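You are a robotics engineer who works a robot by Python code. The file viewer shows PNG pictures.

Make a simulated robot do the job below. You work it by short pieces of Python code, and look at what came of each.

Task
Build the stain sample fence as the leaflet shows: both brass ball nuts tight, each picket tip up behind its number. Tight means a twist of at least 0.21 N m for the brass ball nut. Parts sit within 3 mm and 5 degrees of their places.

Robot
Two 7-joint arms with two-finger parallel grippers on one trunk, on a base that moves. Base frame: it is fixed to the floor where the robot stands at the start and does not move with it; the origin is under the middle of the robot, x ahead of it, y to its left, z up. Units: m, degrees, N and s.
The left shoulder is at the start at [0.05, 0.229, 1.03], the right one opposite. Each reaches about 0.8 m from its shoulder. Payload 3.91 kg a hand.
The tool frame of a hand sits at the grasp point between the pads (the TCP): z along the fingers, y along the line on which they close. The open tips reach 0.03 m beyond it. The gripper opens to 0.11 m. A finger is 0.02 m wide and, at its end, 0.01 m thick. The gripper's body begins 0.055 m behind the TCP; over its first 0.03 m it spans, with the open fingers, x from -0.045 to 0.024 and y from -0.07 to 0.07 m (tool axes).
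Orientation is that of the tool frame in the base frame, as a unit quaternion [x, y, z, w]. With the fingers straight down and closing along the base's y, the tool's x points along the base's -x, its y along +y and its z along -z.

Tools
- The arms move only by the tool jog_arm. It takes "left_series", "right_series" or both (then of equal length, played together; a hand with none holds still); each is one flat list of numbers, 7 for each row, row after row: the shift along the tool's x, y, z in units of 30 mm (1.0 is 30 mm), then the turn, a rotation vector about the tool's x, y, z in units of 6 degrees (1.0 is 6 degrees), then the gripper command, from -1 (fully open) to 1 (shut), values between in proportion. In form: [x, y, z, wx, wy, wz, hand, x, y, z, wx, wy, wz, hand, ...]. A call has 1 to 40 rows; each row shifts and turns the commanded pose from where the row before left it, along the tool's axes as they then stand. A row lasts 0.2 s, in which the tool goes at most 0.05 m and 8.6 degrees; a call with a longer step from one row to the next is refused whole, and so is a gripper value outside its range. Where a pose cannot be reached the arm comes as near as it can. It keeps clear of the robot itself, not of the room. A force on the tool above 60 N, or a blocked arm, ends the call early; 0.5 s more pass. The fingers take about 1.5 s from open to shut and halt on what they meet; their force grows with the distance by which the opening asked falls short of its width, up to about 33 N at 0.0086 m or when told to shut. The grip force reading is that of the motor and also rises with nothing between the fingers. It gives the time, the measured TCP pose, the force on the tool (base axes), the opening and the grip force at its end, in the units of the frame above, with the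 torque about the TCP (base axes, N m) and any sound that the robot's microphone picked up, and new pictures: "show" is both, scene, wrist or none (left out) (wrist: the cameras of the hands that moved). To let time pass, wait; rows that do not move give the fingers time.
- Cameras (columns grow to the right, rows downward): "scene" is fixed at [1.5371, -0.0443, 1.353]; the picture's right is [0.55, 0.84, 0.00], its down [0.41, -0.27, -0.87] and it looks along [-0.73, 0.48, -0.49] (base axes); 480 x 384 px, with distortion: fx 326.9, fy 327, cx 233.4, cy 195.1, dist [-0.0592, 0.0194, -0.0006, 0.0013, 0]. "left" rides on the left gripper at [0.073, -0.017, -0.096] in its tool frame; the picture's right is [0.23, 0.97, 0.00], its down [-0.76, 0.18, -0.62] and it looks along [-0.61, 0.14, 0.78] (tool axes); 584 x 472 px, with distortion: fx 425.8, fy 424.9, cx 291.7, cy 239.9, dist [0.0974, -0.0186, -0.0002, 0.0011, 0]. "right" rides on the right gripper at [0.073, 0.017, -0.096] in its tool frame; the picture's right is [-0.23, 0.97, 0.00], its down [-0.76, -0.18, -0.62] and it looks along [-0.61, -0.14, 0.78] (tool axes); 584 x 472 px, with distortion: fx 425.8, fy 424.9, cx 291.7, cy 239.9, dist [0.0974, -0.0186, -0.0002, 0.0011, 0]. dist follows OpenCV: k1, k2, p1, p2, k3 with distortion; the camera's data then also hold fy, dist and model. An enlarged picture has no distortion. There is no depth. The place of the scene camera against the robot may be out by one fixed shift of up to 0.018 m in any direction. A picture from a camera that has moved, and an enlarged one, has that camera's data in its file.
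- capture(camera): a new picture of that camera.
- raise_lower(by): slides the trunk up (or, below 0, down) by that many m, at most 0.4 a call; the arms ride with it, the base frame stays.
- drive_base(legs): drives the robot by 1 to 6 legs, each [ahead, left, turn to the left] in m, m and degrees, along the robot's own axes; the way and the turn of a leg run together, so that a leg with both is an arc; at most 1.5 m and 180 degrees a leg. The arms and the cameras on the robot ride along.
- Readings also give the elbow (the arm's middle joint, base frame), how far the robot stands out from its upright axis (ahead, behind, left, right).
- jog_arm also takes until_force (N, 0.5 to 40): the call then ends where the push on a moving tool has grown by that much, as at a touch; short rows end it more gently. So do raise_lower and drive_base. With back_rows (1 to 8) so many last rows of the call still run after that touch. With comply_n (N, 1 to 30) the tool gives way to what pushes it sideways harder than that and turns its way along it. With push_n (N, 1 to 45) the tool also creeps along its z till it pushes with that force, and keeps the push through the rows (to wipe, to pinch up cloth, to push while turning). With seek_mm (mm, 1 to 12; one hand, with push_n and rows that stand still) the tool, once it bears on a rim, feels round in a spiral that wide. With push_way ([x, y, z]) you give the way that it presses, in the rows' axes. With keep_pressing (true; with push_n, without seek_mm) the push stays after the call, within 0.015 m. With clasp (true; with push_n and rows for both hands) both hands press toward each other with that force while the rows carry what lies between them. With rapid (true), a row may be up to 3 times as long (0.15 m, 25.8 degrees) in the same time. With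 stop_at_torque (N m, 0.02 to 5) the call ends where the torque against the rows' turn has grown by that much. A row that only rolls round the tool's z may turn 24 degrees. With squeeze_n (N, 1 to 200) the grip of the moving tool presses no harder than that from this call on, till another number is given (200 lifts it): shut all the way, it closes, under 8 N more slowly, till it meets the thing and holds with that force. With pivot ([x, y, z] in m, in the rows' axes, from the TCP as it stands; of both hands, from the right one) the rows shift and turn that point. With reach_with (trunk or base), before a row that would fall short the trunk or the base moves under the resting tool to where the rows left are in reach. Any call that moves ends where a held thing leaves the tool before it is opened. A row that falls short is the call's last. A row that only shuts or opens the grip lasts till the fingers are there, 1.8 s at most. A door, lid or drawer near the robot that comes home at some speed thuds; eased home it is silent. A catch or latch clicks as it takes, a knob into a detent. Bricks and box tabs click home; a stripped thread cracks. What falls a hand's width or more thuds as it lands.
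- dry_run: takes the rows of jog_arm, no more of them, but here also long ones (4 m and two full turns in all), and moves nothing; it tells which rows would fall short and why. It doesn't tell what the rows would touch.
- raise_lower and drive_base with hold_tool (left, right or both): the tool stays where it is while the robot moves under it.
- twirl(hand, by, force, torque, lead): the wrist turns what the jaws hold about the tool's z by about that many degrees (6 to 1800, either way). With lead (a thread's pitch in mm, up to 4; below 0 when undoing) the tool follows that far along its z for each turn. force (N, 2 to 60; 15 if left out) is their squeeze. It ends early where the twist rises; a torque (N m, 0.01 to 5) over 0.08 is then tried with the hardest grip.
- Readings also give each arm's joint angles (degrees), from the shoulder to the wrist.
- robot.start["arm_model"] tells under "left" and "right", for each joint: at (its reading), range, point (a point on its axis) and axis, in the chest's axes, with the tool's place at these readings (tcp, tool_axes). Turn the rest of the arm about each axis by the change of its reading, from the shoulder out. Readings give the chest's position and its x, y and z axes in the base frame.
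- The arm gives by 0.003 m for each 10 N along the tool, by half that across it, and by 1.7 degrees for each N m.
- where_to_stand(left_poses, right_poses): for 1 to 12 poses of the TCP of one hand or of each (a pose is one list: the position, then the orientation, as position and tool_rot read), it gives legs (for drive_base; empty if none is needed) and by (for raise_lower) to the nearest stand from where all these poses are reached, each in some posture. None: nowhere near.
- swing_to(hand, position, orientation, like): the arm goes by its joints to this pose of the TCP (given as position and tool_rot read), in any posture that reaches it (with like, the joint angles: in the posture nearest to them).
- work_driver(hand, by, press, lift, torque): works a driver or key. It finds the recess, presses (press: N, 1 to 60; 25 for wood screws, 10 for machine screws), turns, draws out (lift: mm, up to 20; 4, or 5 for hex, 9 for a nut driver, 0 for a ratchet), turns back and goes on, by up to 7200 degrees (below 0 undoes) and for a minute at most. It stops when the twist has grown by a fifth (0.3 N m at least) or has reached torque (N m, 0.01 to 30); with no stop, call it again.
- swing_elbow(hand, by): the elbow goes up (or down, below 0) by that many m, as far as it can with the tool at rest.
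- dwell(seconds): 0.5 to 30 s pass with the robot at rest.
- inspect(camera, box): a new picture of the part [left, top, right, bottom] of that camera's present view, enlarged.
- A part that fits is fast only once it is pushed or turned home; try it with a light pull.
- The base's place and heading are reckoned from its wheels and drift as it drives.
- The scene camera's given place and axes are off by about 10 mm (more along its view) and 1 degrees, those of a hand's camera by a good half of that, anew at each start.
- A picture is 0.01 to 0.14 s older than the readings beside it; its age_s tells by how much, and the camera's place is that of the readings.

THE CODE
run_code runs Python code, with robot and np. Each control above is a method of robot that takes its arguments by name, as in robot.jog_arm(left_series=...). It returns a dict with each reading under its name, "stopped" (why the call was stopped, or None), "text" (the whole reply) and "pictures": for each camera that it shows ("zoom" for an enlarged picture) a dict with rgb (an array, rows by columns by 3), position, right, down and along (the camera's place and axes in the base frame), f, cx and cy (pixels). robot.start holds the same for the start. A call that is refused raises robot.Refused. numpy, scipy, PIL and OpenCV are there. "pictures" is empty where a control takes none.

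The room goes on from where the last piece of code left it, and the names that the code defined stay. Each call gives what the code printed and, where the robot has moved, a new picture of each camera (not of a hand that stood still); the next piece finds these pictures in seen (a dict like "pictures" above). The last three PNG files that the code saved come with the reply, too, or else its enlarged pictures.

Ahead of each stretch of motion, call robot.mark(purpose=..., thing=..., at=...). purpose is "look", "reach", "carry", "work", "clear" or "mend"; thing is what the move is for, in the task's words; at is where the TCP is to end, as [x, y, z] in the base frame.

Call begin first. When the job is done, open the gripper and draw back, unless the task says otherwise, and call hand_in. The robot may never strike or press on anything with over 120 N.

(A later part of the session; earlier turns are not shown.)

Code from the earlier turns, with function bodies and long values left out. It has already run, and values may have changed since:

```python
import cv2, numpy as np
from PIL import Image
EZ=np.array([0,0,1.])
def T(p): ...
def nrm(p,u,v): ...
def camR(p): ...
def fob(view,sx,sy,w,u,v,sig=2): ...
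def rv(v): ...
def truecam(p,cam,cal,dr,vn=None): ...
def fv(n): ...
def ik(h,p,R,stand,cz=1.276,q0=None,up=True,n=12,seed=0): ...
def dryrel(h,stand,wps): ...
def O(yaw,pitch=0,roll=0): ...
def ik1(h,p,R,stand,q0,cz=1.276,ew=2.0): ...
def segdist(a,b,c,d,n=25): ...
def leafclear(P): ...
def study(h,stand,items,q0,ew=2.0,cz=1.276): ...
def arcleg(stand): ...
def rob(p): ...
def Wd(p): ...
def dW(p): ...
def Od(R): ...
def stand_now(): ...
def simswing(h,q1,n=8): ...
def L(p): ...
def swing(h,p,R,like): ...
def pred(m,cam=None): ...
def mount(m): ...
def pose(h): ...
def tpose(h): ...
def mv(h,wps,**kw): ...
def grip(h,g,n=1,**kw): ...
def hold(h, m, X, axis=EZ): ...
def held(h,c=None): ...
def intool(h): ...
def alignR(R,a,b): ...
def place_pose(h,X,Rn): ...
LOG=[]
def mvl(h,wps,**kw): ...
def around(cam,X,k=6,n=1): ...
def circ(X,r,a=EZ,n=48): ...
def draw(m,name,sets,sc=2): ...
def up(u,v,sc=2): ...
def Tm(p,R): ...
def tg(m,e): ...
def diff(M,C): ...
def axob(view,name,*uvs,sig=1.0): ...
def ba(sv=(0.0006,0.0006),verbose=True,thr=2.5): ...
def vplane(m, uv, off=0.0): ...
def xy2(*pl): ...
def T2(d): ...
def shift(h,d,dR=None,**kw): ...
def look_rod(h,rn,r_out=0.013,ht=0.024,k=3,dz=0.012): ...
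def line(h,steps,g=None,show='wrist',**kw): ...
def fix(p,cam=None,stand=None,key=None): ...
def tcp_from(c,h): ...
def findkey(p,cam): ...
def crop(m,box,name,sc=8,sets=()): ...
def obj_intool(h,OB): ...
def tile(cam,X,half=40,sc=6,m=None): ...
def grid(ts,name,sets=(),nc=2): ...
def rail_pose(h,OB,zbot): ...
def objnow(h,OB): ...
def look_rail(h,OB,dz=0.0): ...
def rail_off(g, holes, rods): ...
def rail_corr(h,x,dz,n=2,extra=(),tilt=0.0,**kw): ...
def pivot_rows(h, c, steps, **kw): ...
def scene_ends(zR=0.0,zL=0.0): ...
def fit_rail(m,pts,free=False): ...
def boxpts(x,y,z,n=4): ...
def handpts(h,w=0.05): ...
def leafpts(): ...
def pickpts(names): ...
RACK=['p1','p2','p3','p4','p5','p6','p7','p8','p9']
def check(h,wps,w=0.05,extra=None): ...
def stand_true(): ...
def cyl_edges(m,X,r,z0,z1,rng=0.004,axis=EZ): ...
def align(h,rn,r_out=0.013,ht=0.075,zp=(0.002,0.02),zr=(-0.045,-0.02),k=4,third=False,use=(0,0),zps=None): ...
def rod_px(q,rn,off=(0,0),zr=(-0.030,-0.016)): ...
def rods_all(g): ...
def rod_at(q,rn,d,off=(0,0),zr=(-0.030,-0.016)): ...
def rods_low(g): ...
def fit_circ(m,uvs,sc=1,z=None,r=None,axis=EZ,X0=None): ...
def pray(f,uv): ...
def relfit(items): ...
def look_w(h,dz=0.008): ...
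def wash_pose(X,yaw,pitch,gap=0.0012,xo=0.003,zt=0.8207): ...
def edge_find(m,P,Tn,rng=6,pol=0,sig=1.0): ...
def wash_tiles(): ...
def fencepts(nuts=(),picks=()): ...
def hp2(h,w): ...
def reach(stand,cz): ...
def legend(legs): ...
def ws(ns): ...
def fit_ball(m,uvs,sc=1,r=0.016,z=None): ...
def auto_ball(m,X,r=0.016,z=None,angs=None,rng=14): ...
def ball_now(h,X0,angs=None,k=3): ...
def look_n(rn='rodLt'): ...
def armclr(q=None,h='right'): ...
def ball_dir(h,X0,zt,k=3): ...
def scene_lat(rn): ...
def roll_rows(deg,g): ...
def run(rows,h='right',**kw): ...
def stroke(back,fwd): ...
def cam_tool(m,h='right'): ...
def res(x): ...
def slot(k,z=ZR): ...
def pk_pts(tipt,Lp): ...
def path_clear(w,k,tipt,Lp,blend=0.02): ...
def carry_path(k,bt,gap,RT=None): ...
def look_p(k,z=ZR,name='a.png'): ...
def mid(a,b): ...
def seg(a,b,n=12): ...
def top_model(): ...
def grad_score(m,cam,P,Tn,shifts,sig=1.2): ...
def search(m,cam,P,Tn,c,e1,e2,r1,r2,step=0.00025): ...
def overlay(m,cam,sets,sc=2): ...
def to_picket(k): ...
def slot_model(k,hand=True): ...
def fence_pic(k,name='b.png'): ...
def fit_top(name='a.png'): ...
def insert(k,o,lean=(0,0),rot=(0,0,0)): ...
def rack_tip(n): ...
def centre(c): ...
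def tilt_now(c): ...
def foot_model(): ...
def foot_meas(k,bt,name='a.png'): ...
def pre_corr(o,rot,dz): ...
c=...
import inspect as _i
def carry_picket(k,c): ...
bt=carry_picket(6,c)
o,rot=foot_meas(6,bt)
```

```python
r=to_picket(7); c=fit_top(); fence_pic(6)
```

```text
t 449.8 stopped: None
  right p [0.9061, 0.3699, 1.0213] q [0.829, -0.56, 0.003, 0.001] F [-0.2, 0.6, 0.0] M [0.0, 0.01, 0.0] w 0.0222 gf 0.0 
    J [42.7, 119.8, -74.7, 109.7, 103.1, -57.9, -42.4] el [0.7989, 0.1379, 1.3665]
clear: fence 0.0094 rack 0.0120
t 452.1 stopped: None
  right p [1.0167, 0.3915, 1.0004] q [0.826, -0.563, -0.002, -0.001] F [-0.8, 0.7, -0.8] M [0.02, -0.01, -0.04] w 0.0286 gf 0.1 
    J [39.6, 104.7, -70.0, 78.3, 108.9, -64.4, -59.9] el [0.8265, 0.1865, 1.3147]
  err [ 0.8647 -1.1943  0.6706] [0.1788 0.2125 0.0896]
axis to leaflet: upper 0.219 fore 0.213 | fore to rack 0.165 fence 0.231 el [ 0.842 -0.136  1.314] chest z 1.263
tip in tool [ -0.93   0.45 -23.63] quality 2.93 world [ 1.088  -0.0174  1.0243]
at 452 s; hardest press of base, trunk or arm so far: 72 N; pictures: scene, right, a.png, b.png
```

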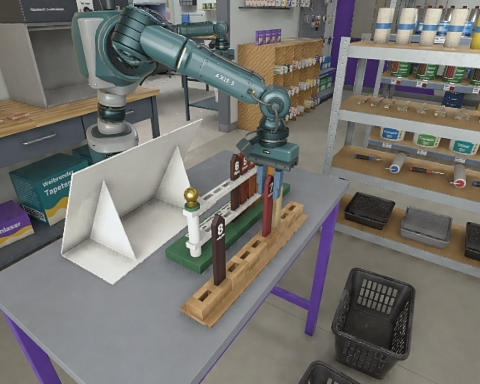

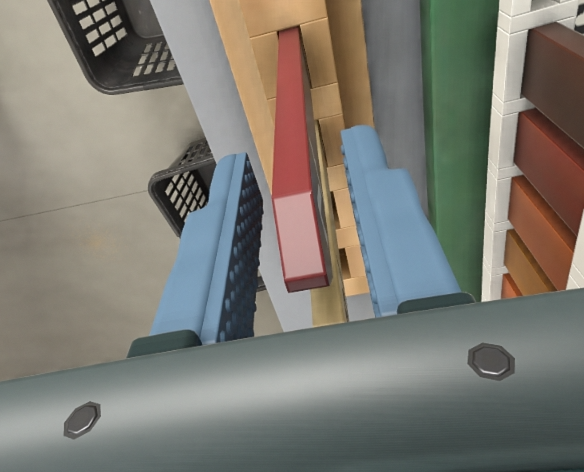

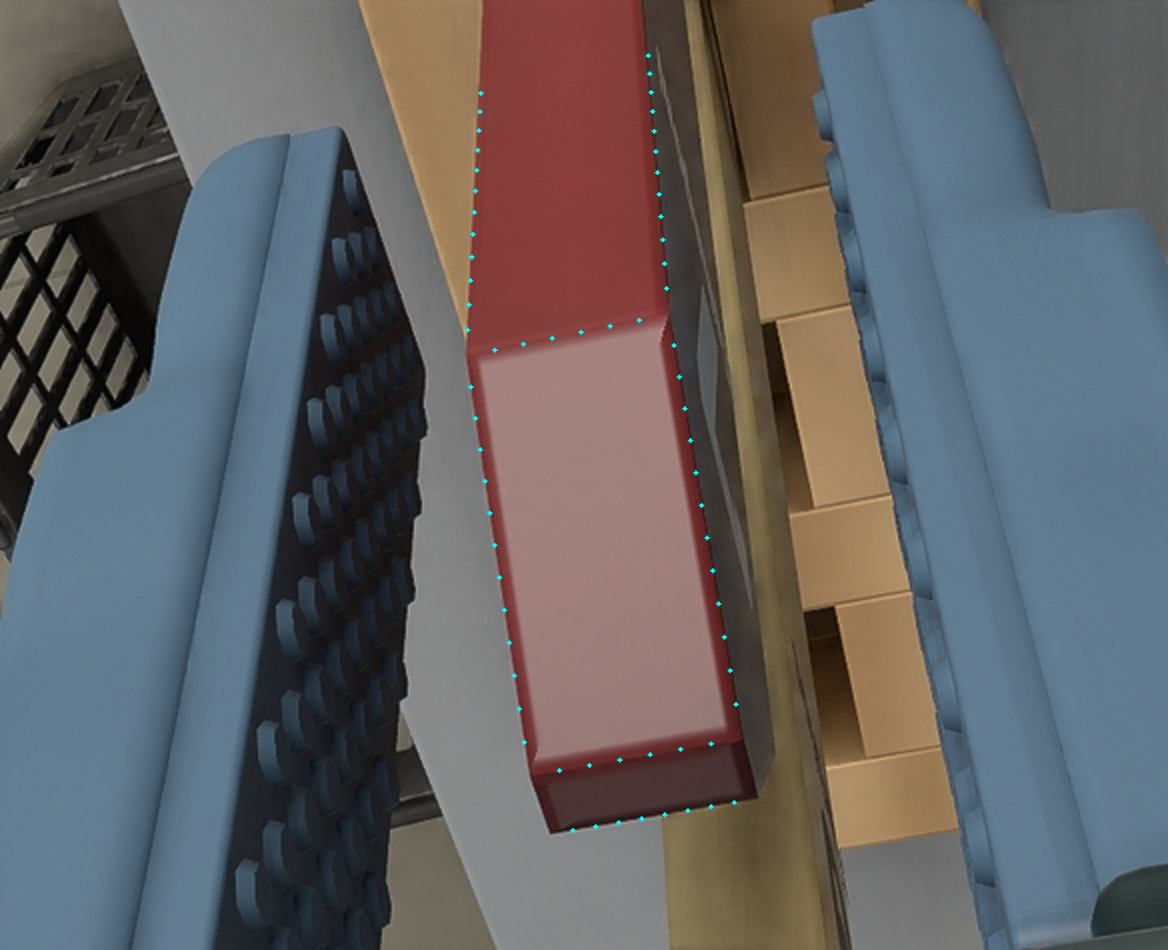

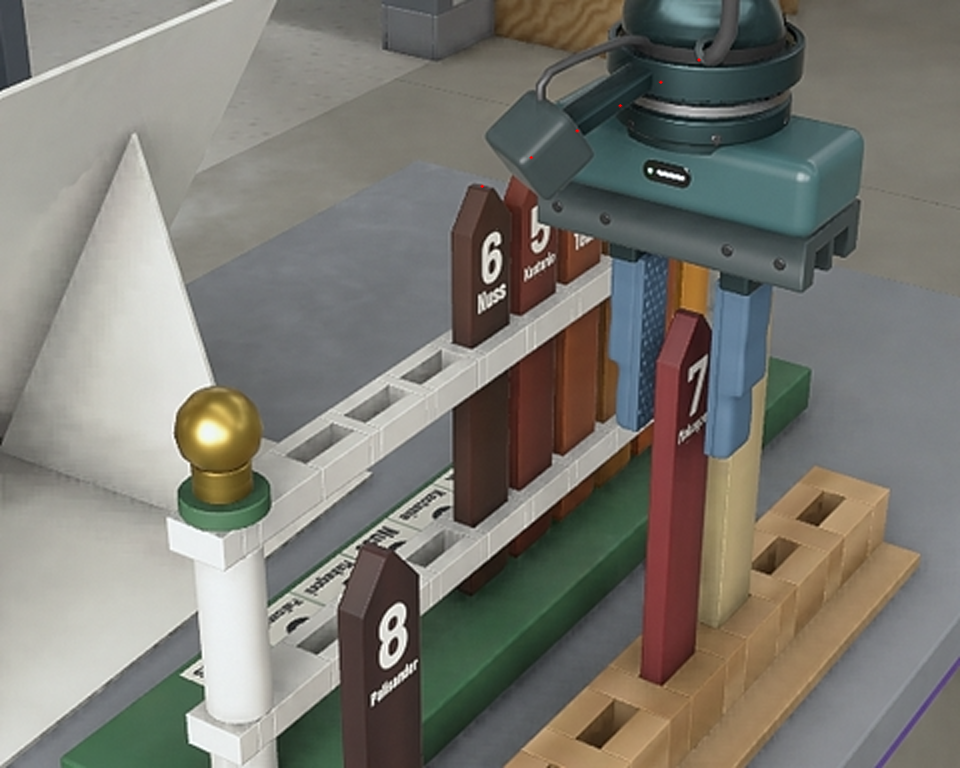

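```python
def precheck(k,c):
    tipt=np.array([c[0],0,c[2]]);bt=tipt+[-0.0003,-0.0002,0.195]
    wr,pT=carry_path(k,bt+[-0.0028,0,0],0.007);path_clear(wr,k,tipt,0.195);r=mvl('right',wr,vmax=0.036,blend=0.02,dry=True);LOG.pop();return r
r=precheck(7,c)
```

```text
picket to fence 0.0127 to rack pickets 0.0204, sideways while in rack 0.0000
9 rows; every row is in reach
at 452 s; hardest press of base, trunk or arm so far: 72 N; pictures: scene
```

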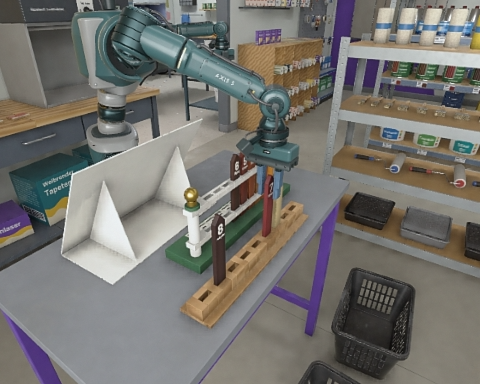

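```python
centre(c); bt=carry_picket(7,c); o,rot=foot_meas(7,bt)
```

```text
y 0.26
t 452.8 stopped: None
  right p [1.0159, 0.3912, 1.0] q [0.826, -0.563, -0.002, -0.001] F [-0.3, -0.5, 0.7] M [0.03, -0.04, -0.04] w 0.0092 gf 33.6 
    J [39.7, 104.8, -69.9, 78.3, 108.9, -64.5, -59.9] el [0.8265, 0.1865, 1.3147]
picket to fence 0.0127 to rack pickets 0.0205, sideways while in rack 0.0000
t 455.1 stopped: None
  right p [0.9201, 0.3343, 1.1517] q [0.829, -0.56, 0.002, 0.002] F [-0.4, -0.3, -0.1] M [-0.01, -0.02, 0.06] w 0.0091 gf 32.7 
    J [48.5, 132.2, -62.7, 106.7, 114.1, -77.7, -53.4] el [0.7504, 0.0929, 1.4007]
  err [-1.4659  0.9309 -2.6464] [-0.2979  0.0278 -0.0759]
axis to leaflet: upper 0.278 fore 0.285 | fore to rack 0.338 fence 0.342 el [ 0.732 -0.193  1.399] chest z 1.263
slot shift hand [-0.9 -1.7  0. ] scene [-0.9  1.2  0. ] foot in tool [  0.3   0.1 168.4] q [6.  1.3 2.9] ray step 5.0
OFFSET u,v,gap [-0.55 -1.03 -0.64] | hand tilt [-0.27  0.14 -0.08]
tip [ -0.1   0.3 -23.6] rot to upright [ 0.38 -0.08  0.08]
at 455 s; hardest press of base, trunk or arm so far: 72 N; pictures: scene, right, a.png
```

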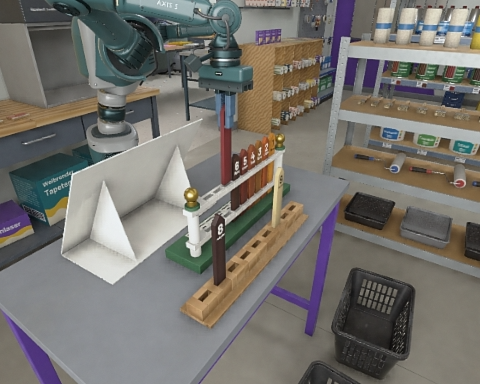

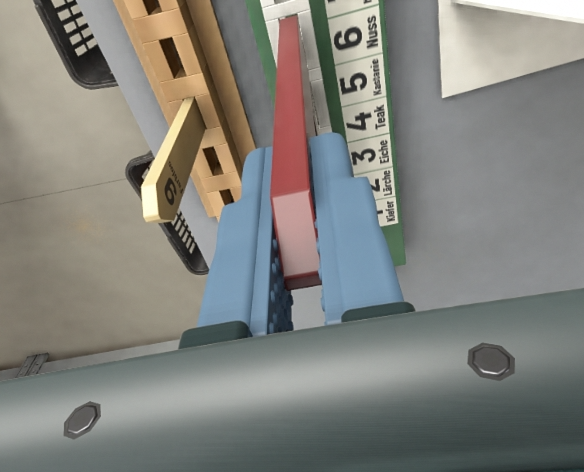

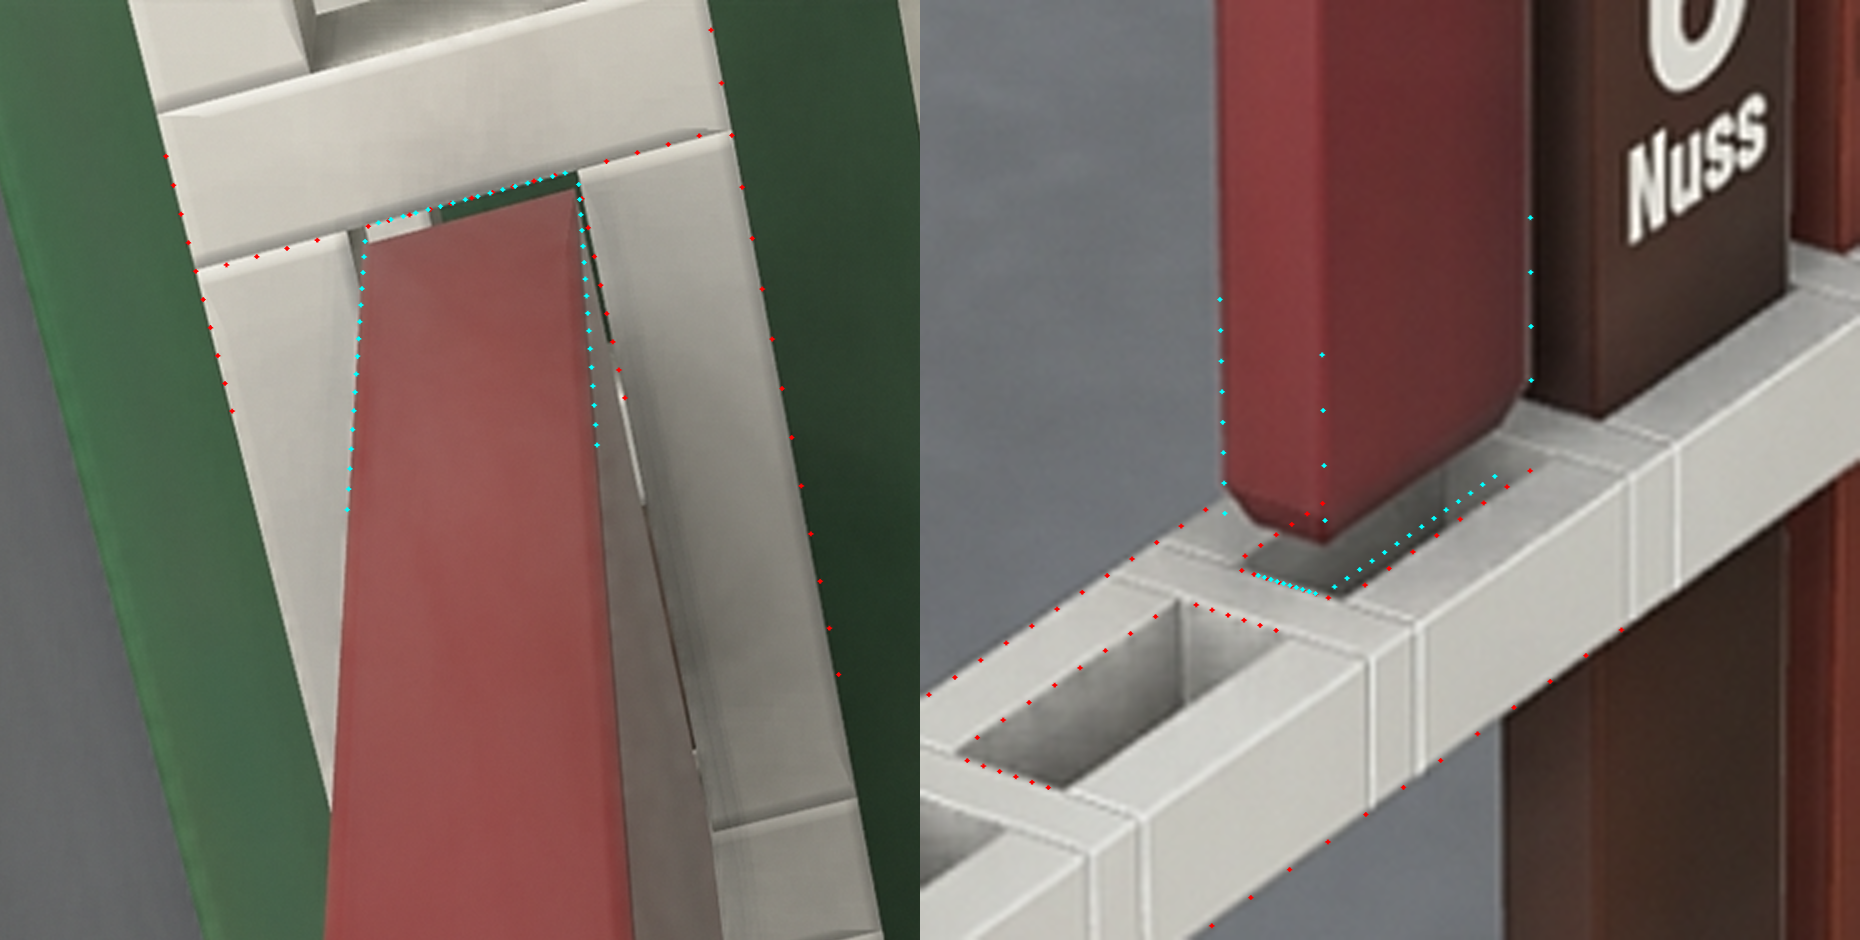

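```python
src=_i.getsource(foot_meas)
src=src.replace("def foot_meas(k,bt,name='a.png'):","def foot_meas(k,bt,name='a.png',x0=None,xr=0.0045,tr=0.0025):")
src=src.replace("np.array([bt[0],-0.0002,bt[2]-0.003]),np.array([1.,0,0]),np.array([0,1.,0]),0.0045,","np.array([bt[0] if x0 is None else x0,-0.0002,bt[2]-0.003]),np.array([1.,0,0]),np.array([0,1.,0]),xr,")
src=src.replace("np.arange(-0.005,0.00501,0.0002)","np.arange(-tr,tr+1e-5,0.0002)")
FM_SRC=src;exec(src)
o,rot=foot_meas(7,bt,x0=-0.0008,xr=0.0006)
```

```text
slot shift hand [-0.9 -1.7  0. ] scene [-0.9  1.2  0. ] foot in tool [ -0.4  -0.1 168.4] q [6.  1.3 1.5] ray step 0.5
OFFSET u,v,gap [-0.56 -1.22  3.85] | hand tilt [-0.27  0.14 -0.08]
tip [ -0.1   0.3 -23.6] rot to upright [ 0.17 -0.02  0.08]
at 455 s; hardest press of base, trunk or arm so far: 72 N; pictures: a.png
```

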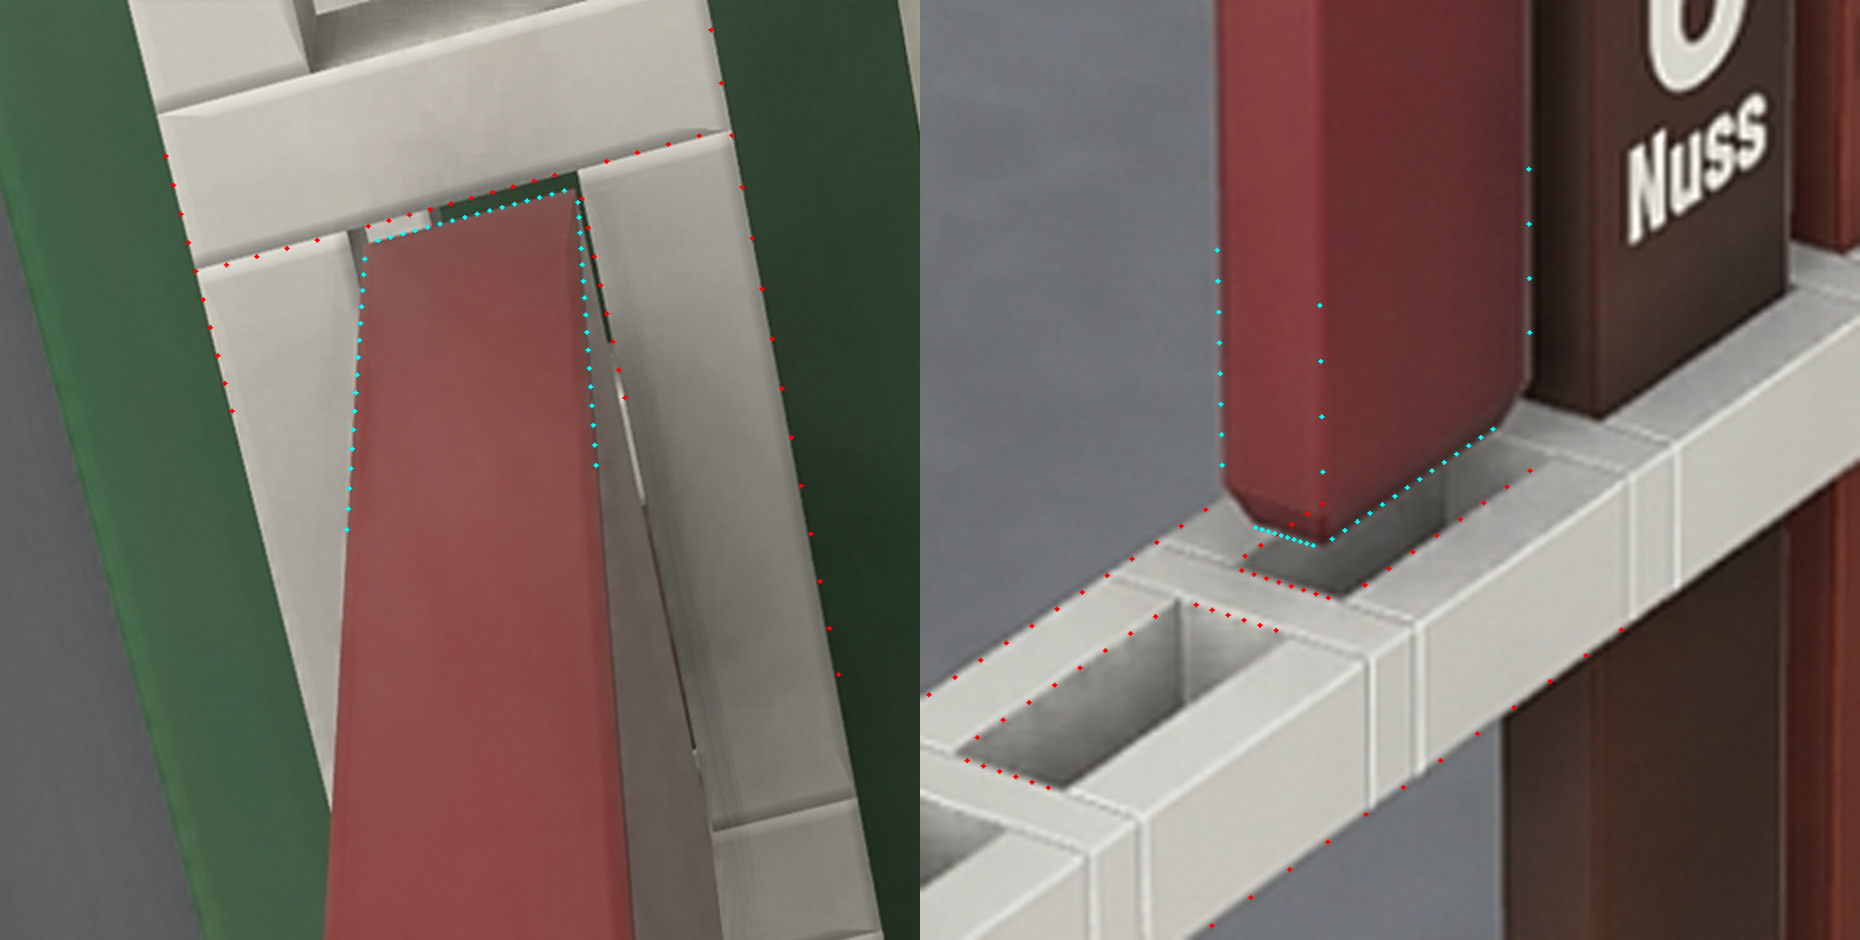

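```python
ft=insert(7,o,(0,0.0004),rot*0.8); fence_pic(7)
```

```text
t 461.5 stopped: stopped in row 28 (right hand): the force on the tool changed by as much as was asked; the commanded pose now lies on the row's line, as far along as the tool got
  right p [0.9211, 0.337, 1.0215] q [0.829, -0.56, 0.002, 0.002] F [-0.4, 0.1, -0.1] M [-0.01, -0.02, 0.01] w 0.0091 gf 33.4 
    J [47.7, 122.9, -81.2, 107.7, 104.4, -57.8, -49.4] el [0.7844, 0.1178, 1.3666]
  moved [   1.3    0.6 -130.8] turned [ 0.13 -0.04  0.02]
F [-0.3  0.2 -0.1] M [-0.02 -0.01  0.01] foot [ 0.9803 -0.033   0.8497] []
at 461 s; hardest press of base, trunk or arm so far: 72 N; pictures: scene, right, b.png
```

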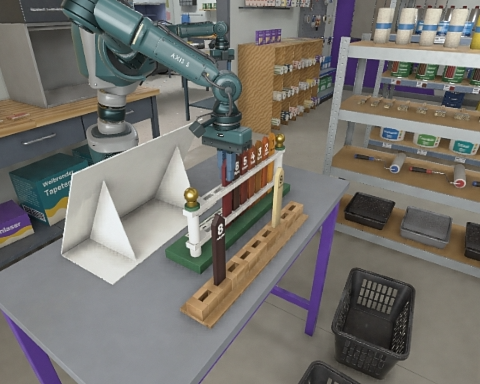

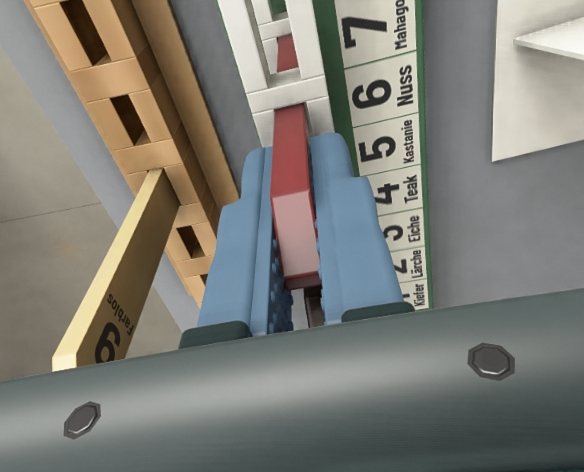

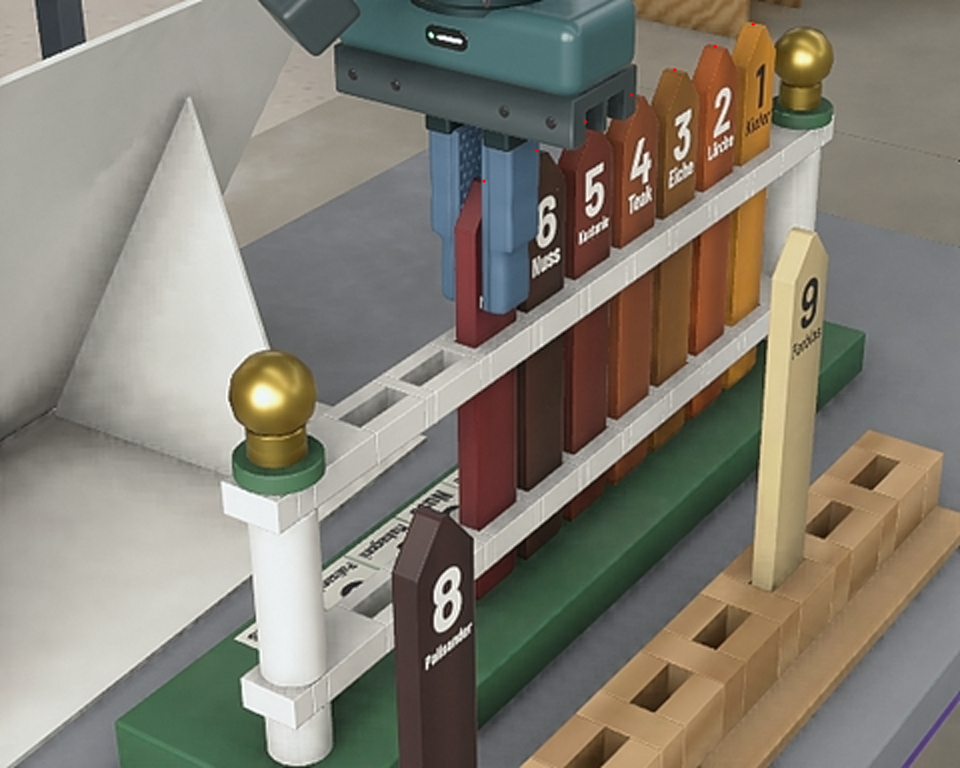

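```python
r=to_picket(8); c=fit_top(); fence_pic(7); r=precheck(8,c)
```

```text
t 462.0 stopped: None
  right p [0.9211, 0.3369, 1.0215] q [0.829, -0.56, 0.002, 0.002] F [-0.5, -0.7, 0.2] M [0.02, -0.04, -0.01] w 0.0222 gf 0.1 
    J [47.7, 122.9, -81.2, 107.7, 104.4, -57.8, -49.4] el [0.7844, 0.1178, 1.3666]
clear: fence 0.0098 rack 0.0123
t 465.0 stopped: None
  right p [1.0872, 0.2051, 1.0003] q [0.826, -0.564, 0.002, -0.001] F [0.1, -0.2, 0.4] M [-0.01, -0.01, 0.01] w 0.0273 gf 0.1 
    J [63.3, 111.1, -102.0, 56.0, 120.6, -65.9, -94.1] el [0.8154, 0.1409, 1.2993]
  err [-1.6094 -1.0181  0.371 ] [ 0.0098 -0.228   0.0932]
axis to leaflet: upper 0.215 fore 0.193 | fore to rack 0.165 fence 0.196 el [ 0.807 -0.176  1.301] chest z 1.263
tip in tool [ -2.43  -1.71 -21.93] quality 3.46 world [ 1.0847 -0.2147  1.0223]
picket to fence 0.0127 to rack pickets 0.1031, sideways while in rack 0.0000
11 rows; every row is in reach
at 465 s; hardest press of base, trunk or arm so far: 72 N; pictures: scene, right, a.png, b.png
```

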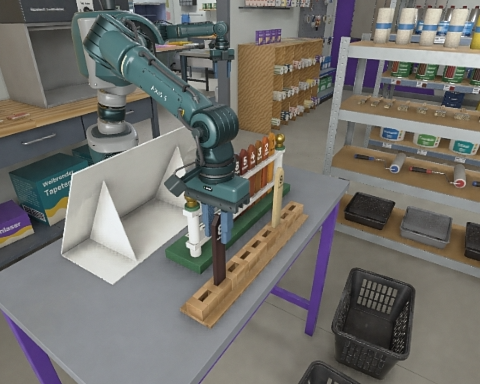

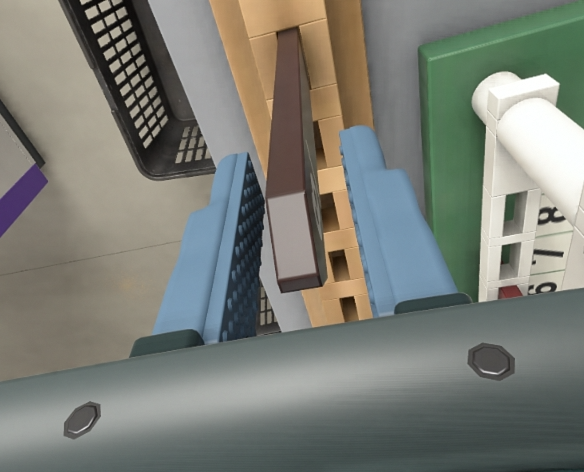

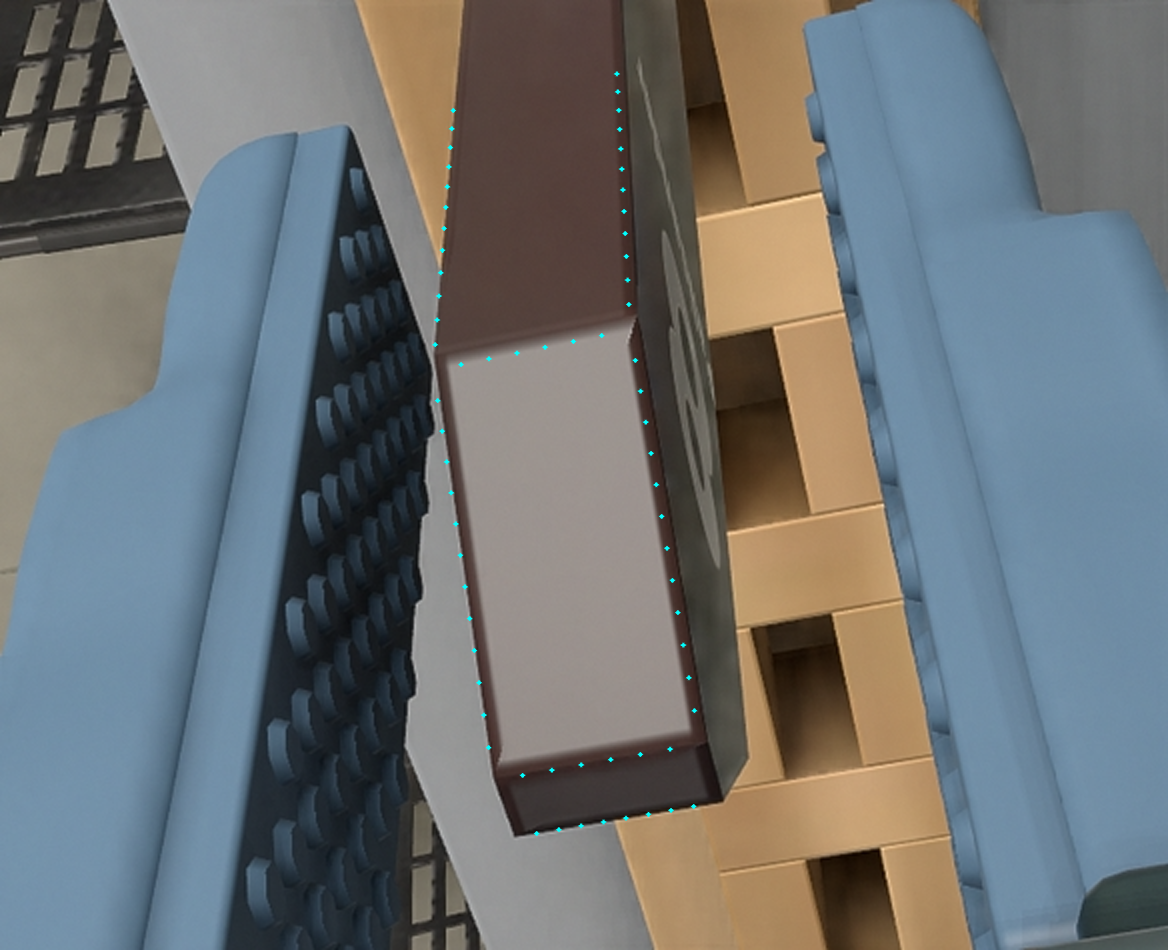

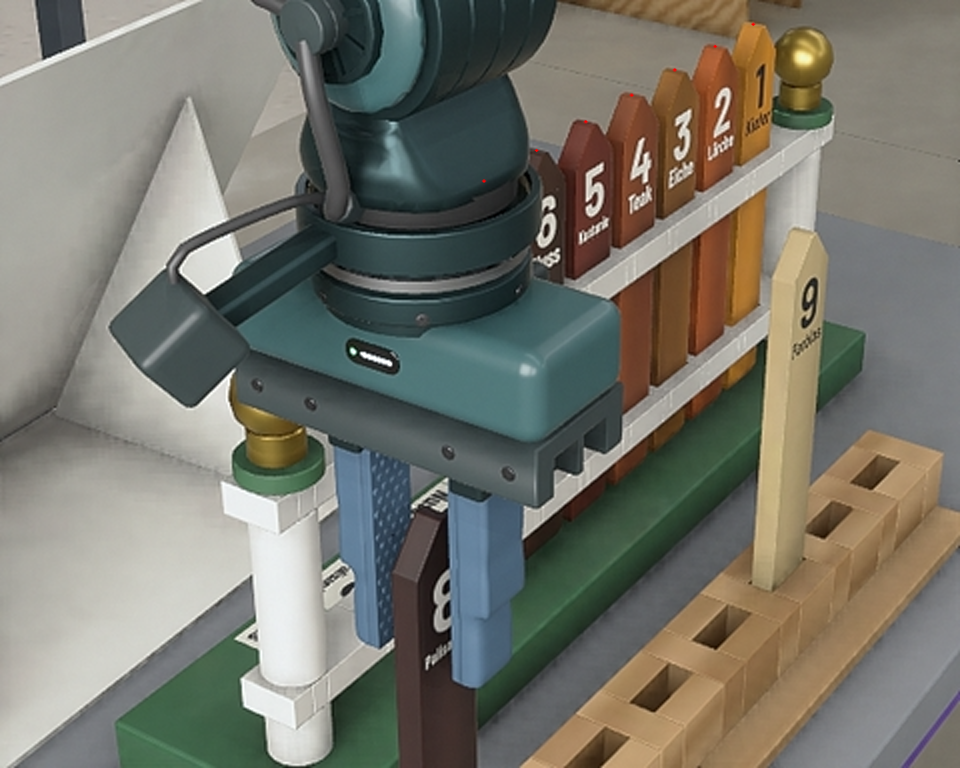

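```python
def fit_top0(name='a.png',dz=0):
    p,R=tpose('right');m=around('right',p+R.apply([0.008,0,-0.011]),2.5);ct=cam_tool(m);P,Tn=top_model()
    c,q=search(m,ct,P,Tn,np.array([0,0,p[2]-1.0243+dz]),np.array([1.,0,0]),np.array([0,1.,0]),0.006,0.006,0.0002)
    print('tip in tool',(c*1000).round(2),'quality %.2f'%q,'world',T(p+R.apply(c)).round(4));Image.fromarray(overlay(m,ct,[(P+c,(0,255,255))])).save(name);return c
c=fit_top0()
```

```text
tip in tool [ -0.42  -0.98 -23.93] quality 2.99 world [ 1.0839 -0.2167  1.0243]
at 465 s; hardest press of base, trunk or arm so far: 72 N; pictures: a.png
```

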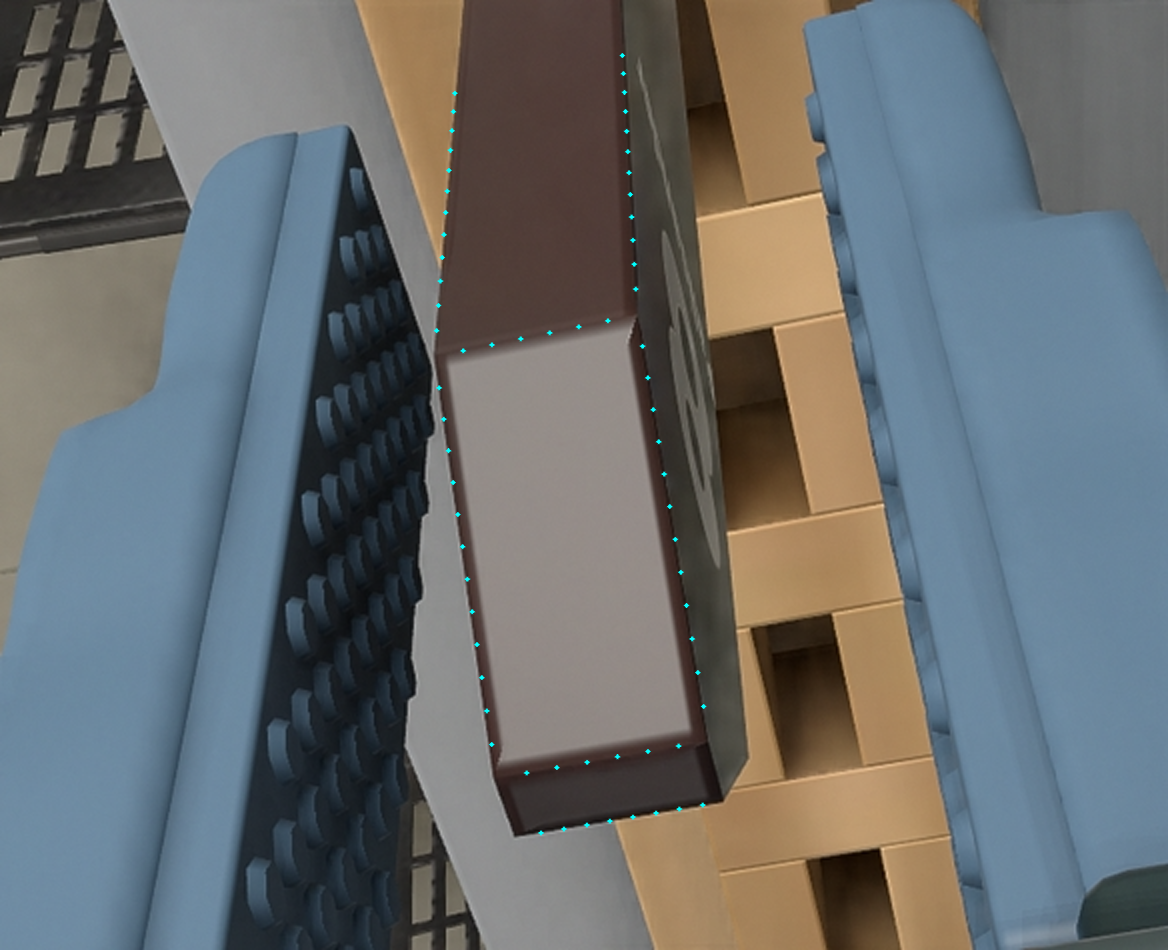

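```python
centre(c); bt=carry_picket(8,c); o,rot=foot_meas(8,bt,xr=0.003)
```

```text
y -0.68
t 465.7 stopped: None
  right p [1.0867, 0.206, 1.0003] q [0.826, -0.563, 0.003, -0.002] F [0.2, 0.7, 1.2] M [-0.01, -0.03, -0.02] w 0.0093 gf 33.1 
    J [63.2, 111.1, -101.8, 55.9, 120.5, -66.1, -94.1] el [0.8154, 0.1409, 1.2993]
picket to fence 0.0127 to rack pickets 0.1031, sideways while in rack 0.0000
t 468.3 stopped: None
  right p [0.9389, 0.2981, 1.1555] q [0.829, -0.559, -0.003, -0.001] F [-0.2, 0.5, -0.3] M [0.01, 0.0, -0.02] w 0.0092 gf 33.3 
    J [50.4, 135.6, -67.2, 103.2, 115.6, -77.7, -61.4] el [0.7382, 0.0824, 1.4011]
  err [ 0.8906 -1.1267  1.5516] [0.2972 0.1968 0.0262]
axis to leaflet: upper 0.277 fore 0.284 | fore to rack 0.348 fence 0.329 el [ 0.714 -0.201  1.399] chest z 1.26
slot shift hand [-1.5 -1.2  0. ] scene [-0.7  1.1  0. ] foot in tool [  0.3   0.1 168.1] q [6.3 1.3 2.6] ray step 1.5
OFFSET u,v,gap [ 1.5  -2.64  7.05] | hand tilt [0.35 0.07 0.03]
tip [  0.9   0.2 -23.9] rot to upright [-0.55 -0.02 -0.03]
at 468 s; hardest press of base, trunk or arm so far: 72 N; pictures: scene, right, a.png
```

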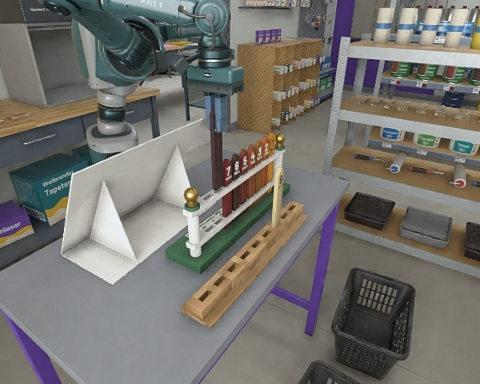

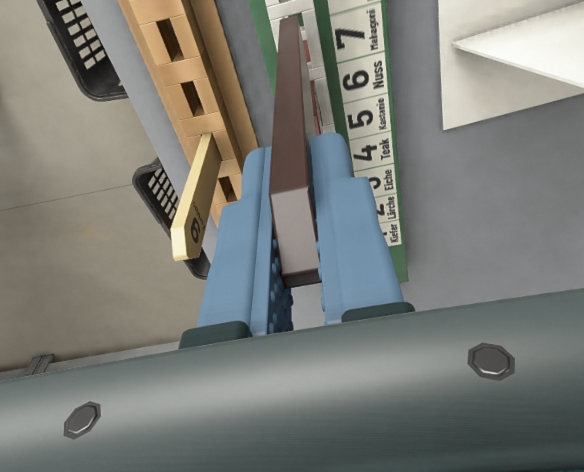

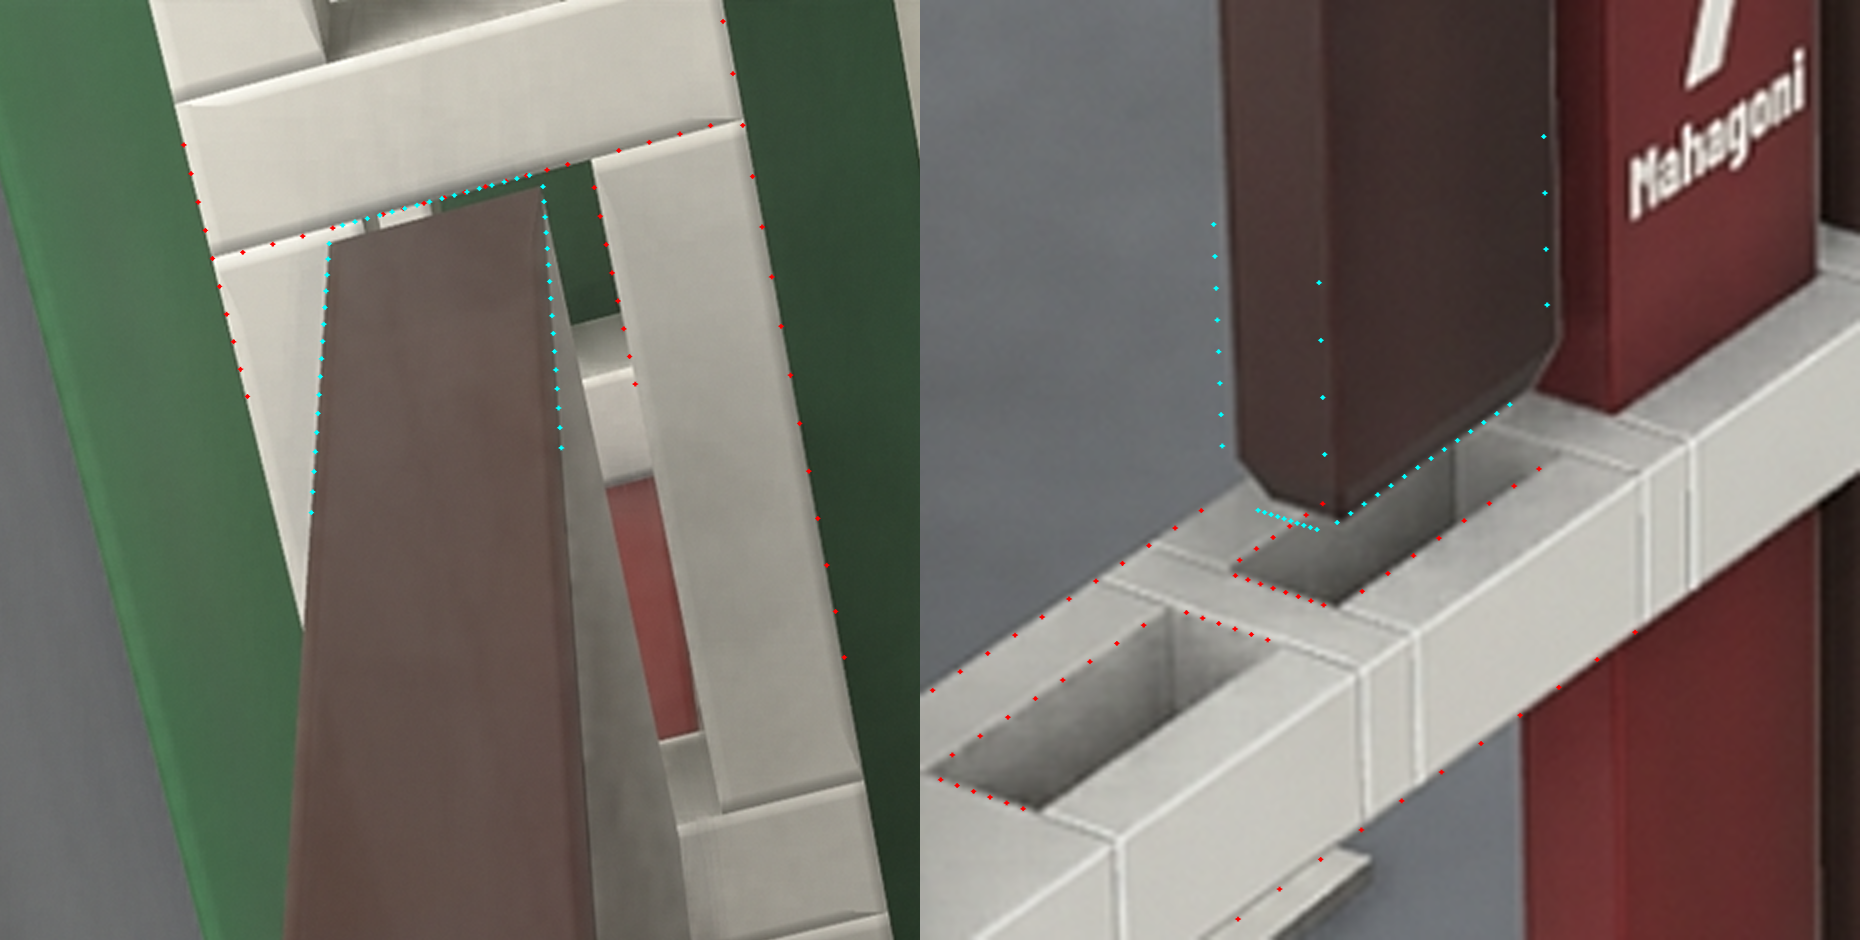

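```python
o,rot=foot_meas(8,bt,x0=-0.0007,xr=0.0005)
```

```text
slot shift hand [-1.5 -1.2  0. ] scene [-0.7  1.1  0. ] foot in tool [ -0.3  -0.1 168.1] q [6.3 1.3 1.5] ray step 1.1
OFFSET u,v,gap [ 1.64 -2.16  7.46] | hand tilt [0.35 0.07 0.03]
tip [  0.9   0.2 -23.9] rot to upright [-0.72  0.03 -0.03]
at 468 s; hardest press of base, trunk or arm so far: 72 N; pictures: a.png
```

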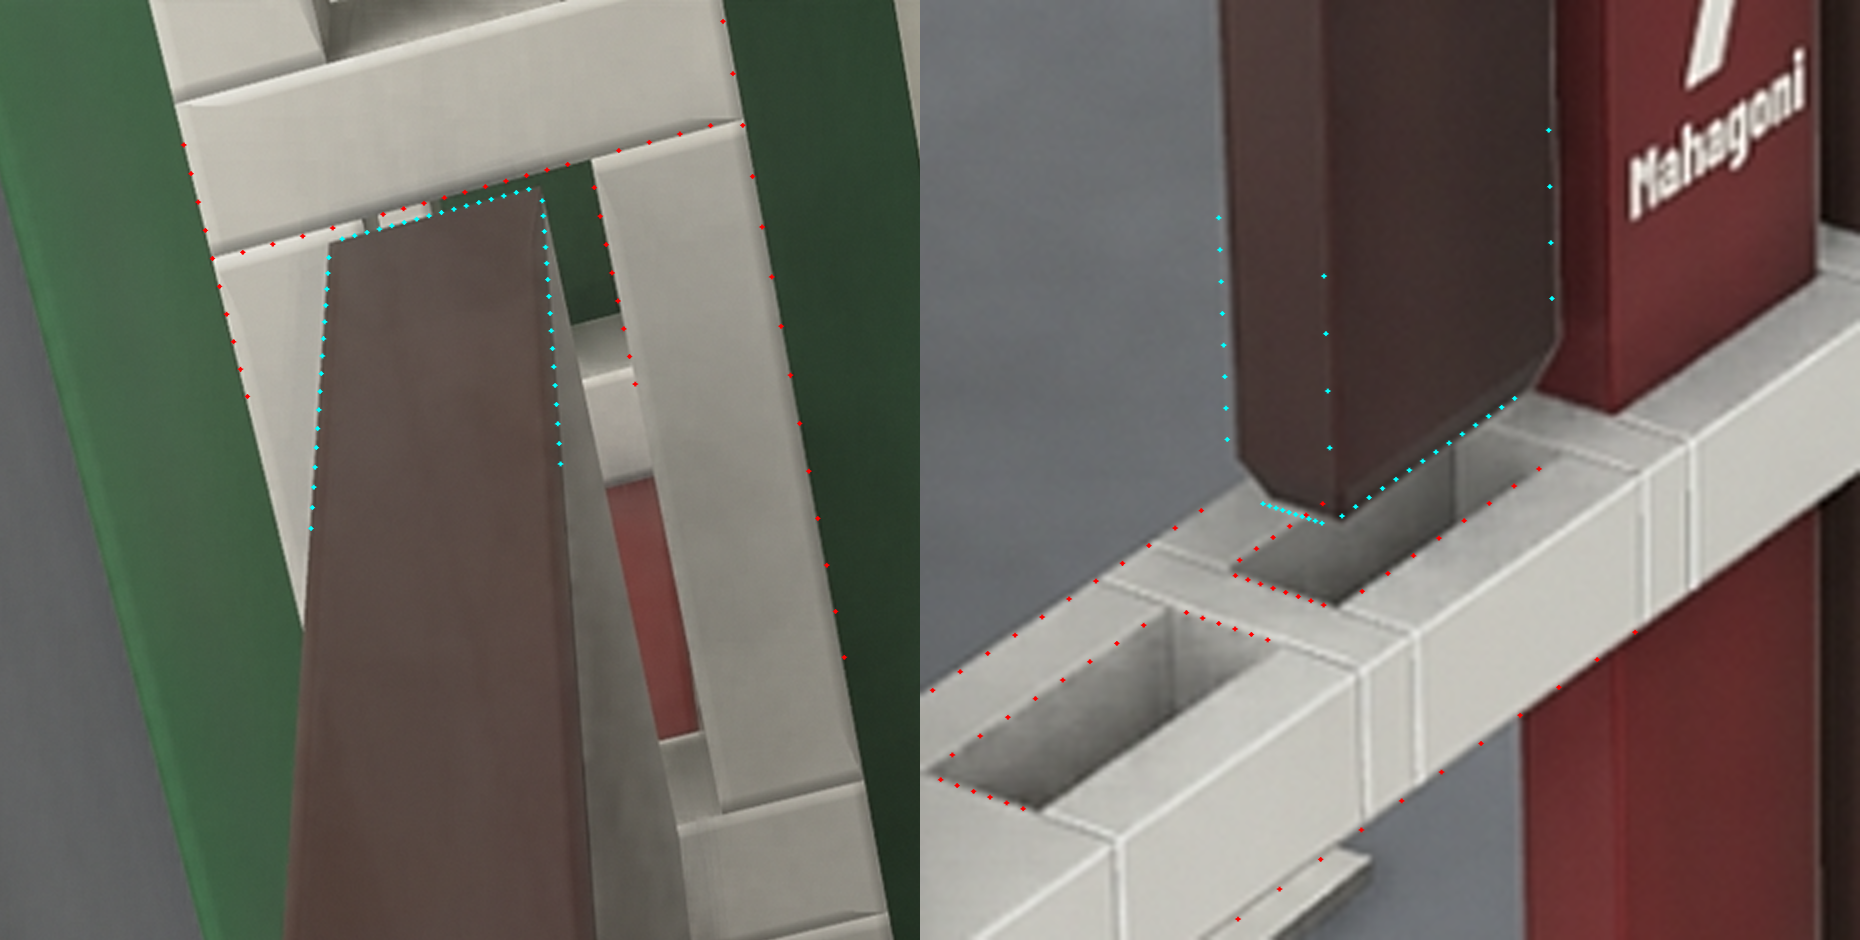

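```python
o2=np.array([0.0018,-0.0017,o[2]]);ft=insert(8,o2,(0,0.0004),rot*0.8); fence_pic(8)
```

```text
t 474.9 stopped: stopped in row 29 (right hand): the force on the tool changed by as much as was asked; the commanded pose now lies on the row's line, as far along as the tool got
  right p [0.935, 0.2999, 1.0205] q [0.828, -0.56, 0.003, 0.001] F [0.7, 1.1, -0.1] M [0.21, -0.12, -0.02] w 0.0092 gf 32.9 
    J [50.2, 126.1, -86.3, 105.5, 106.3, -56.8, -56.5] el [0.7756, 0.1047, 1.3682]
  moved [  -0.1    3.6 -133.9] turned [-0.57 -0.11 -0.01]
F [ 1.1  0.8 -0.1] M [ 0.15 -0.19 -0.02] foot [ 0.9806 -0.0711  0.8509] []
at 475 s; hardest press of base, trunk or arm so far: 72 N; pictures: scene, right, b.png
```

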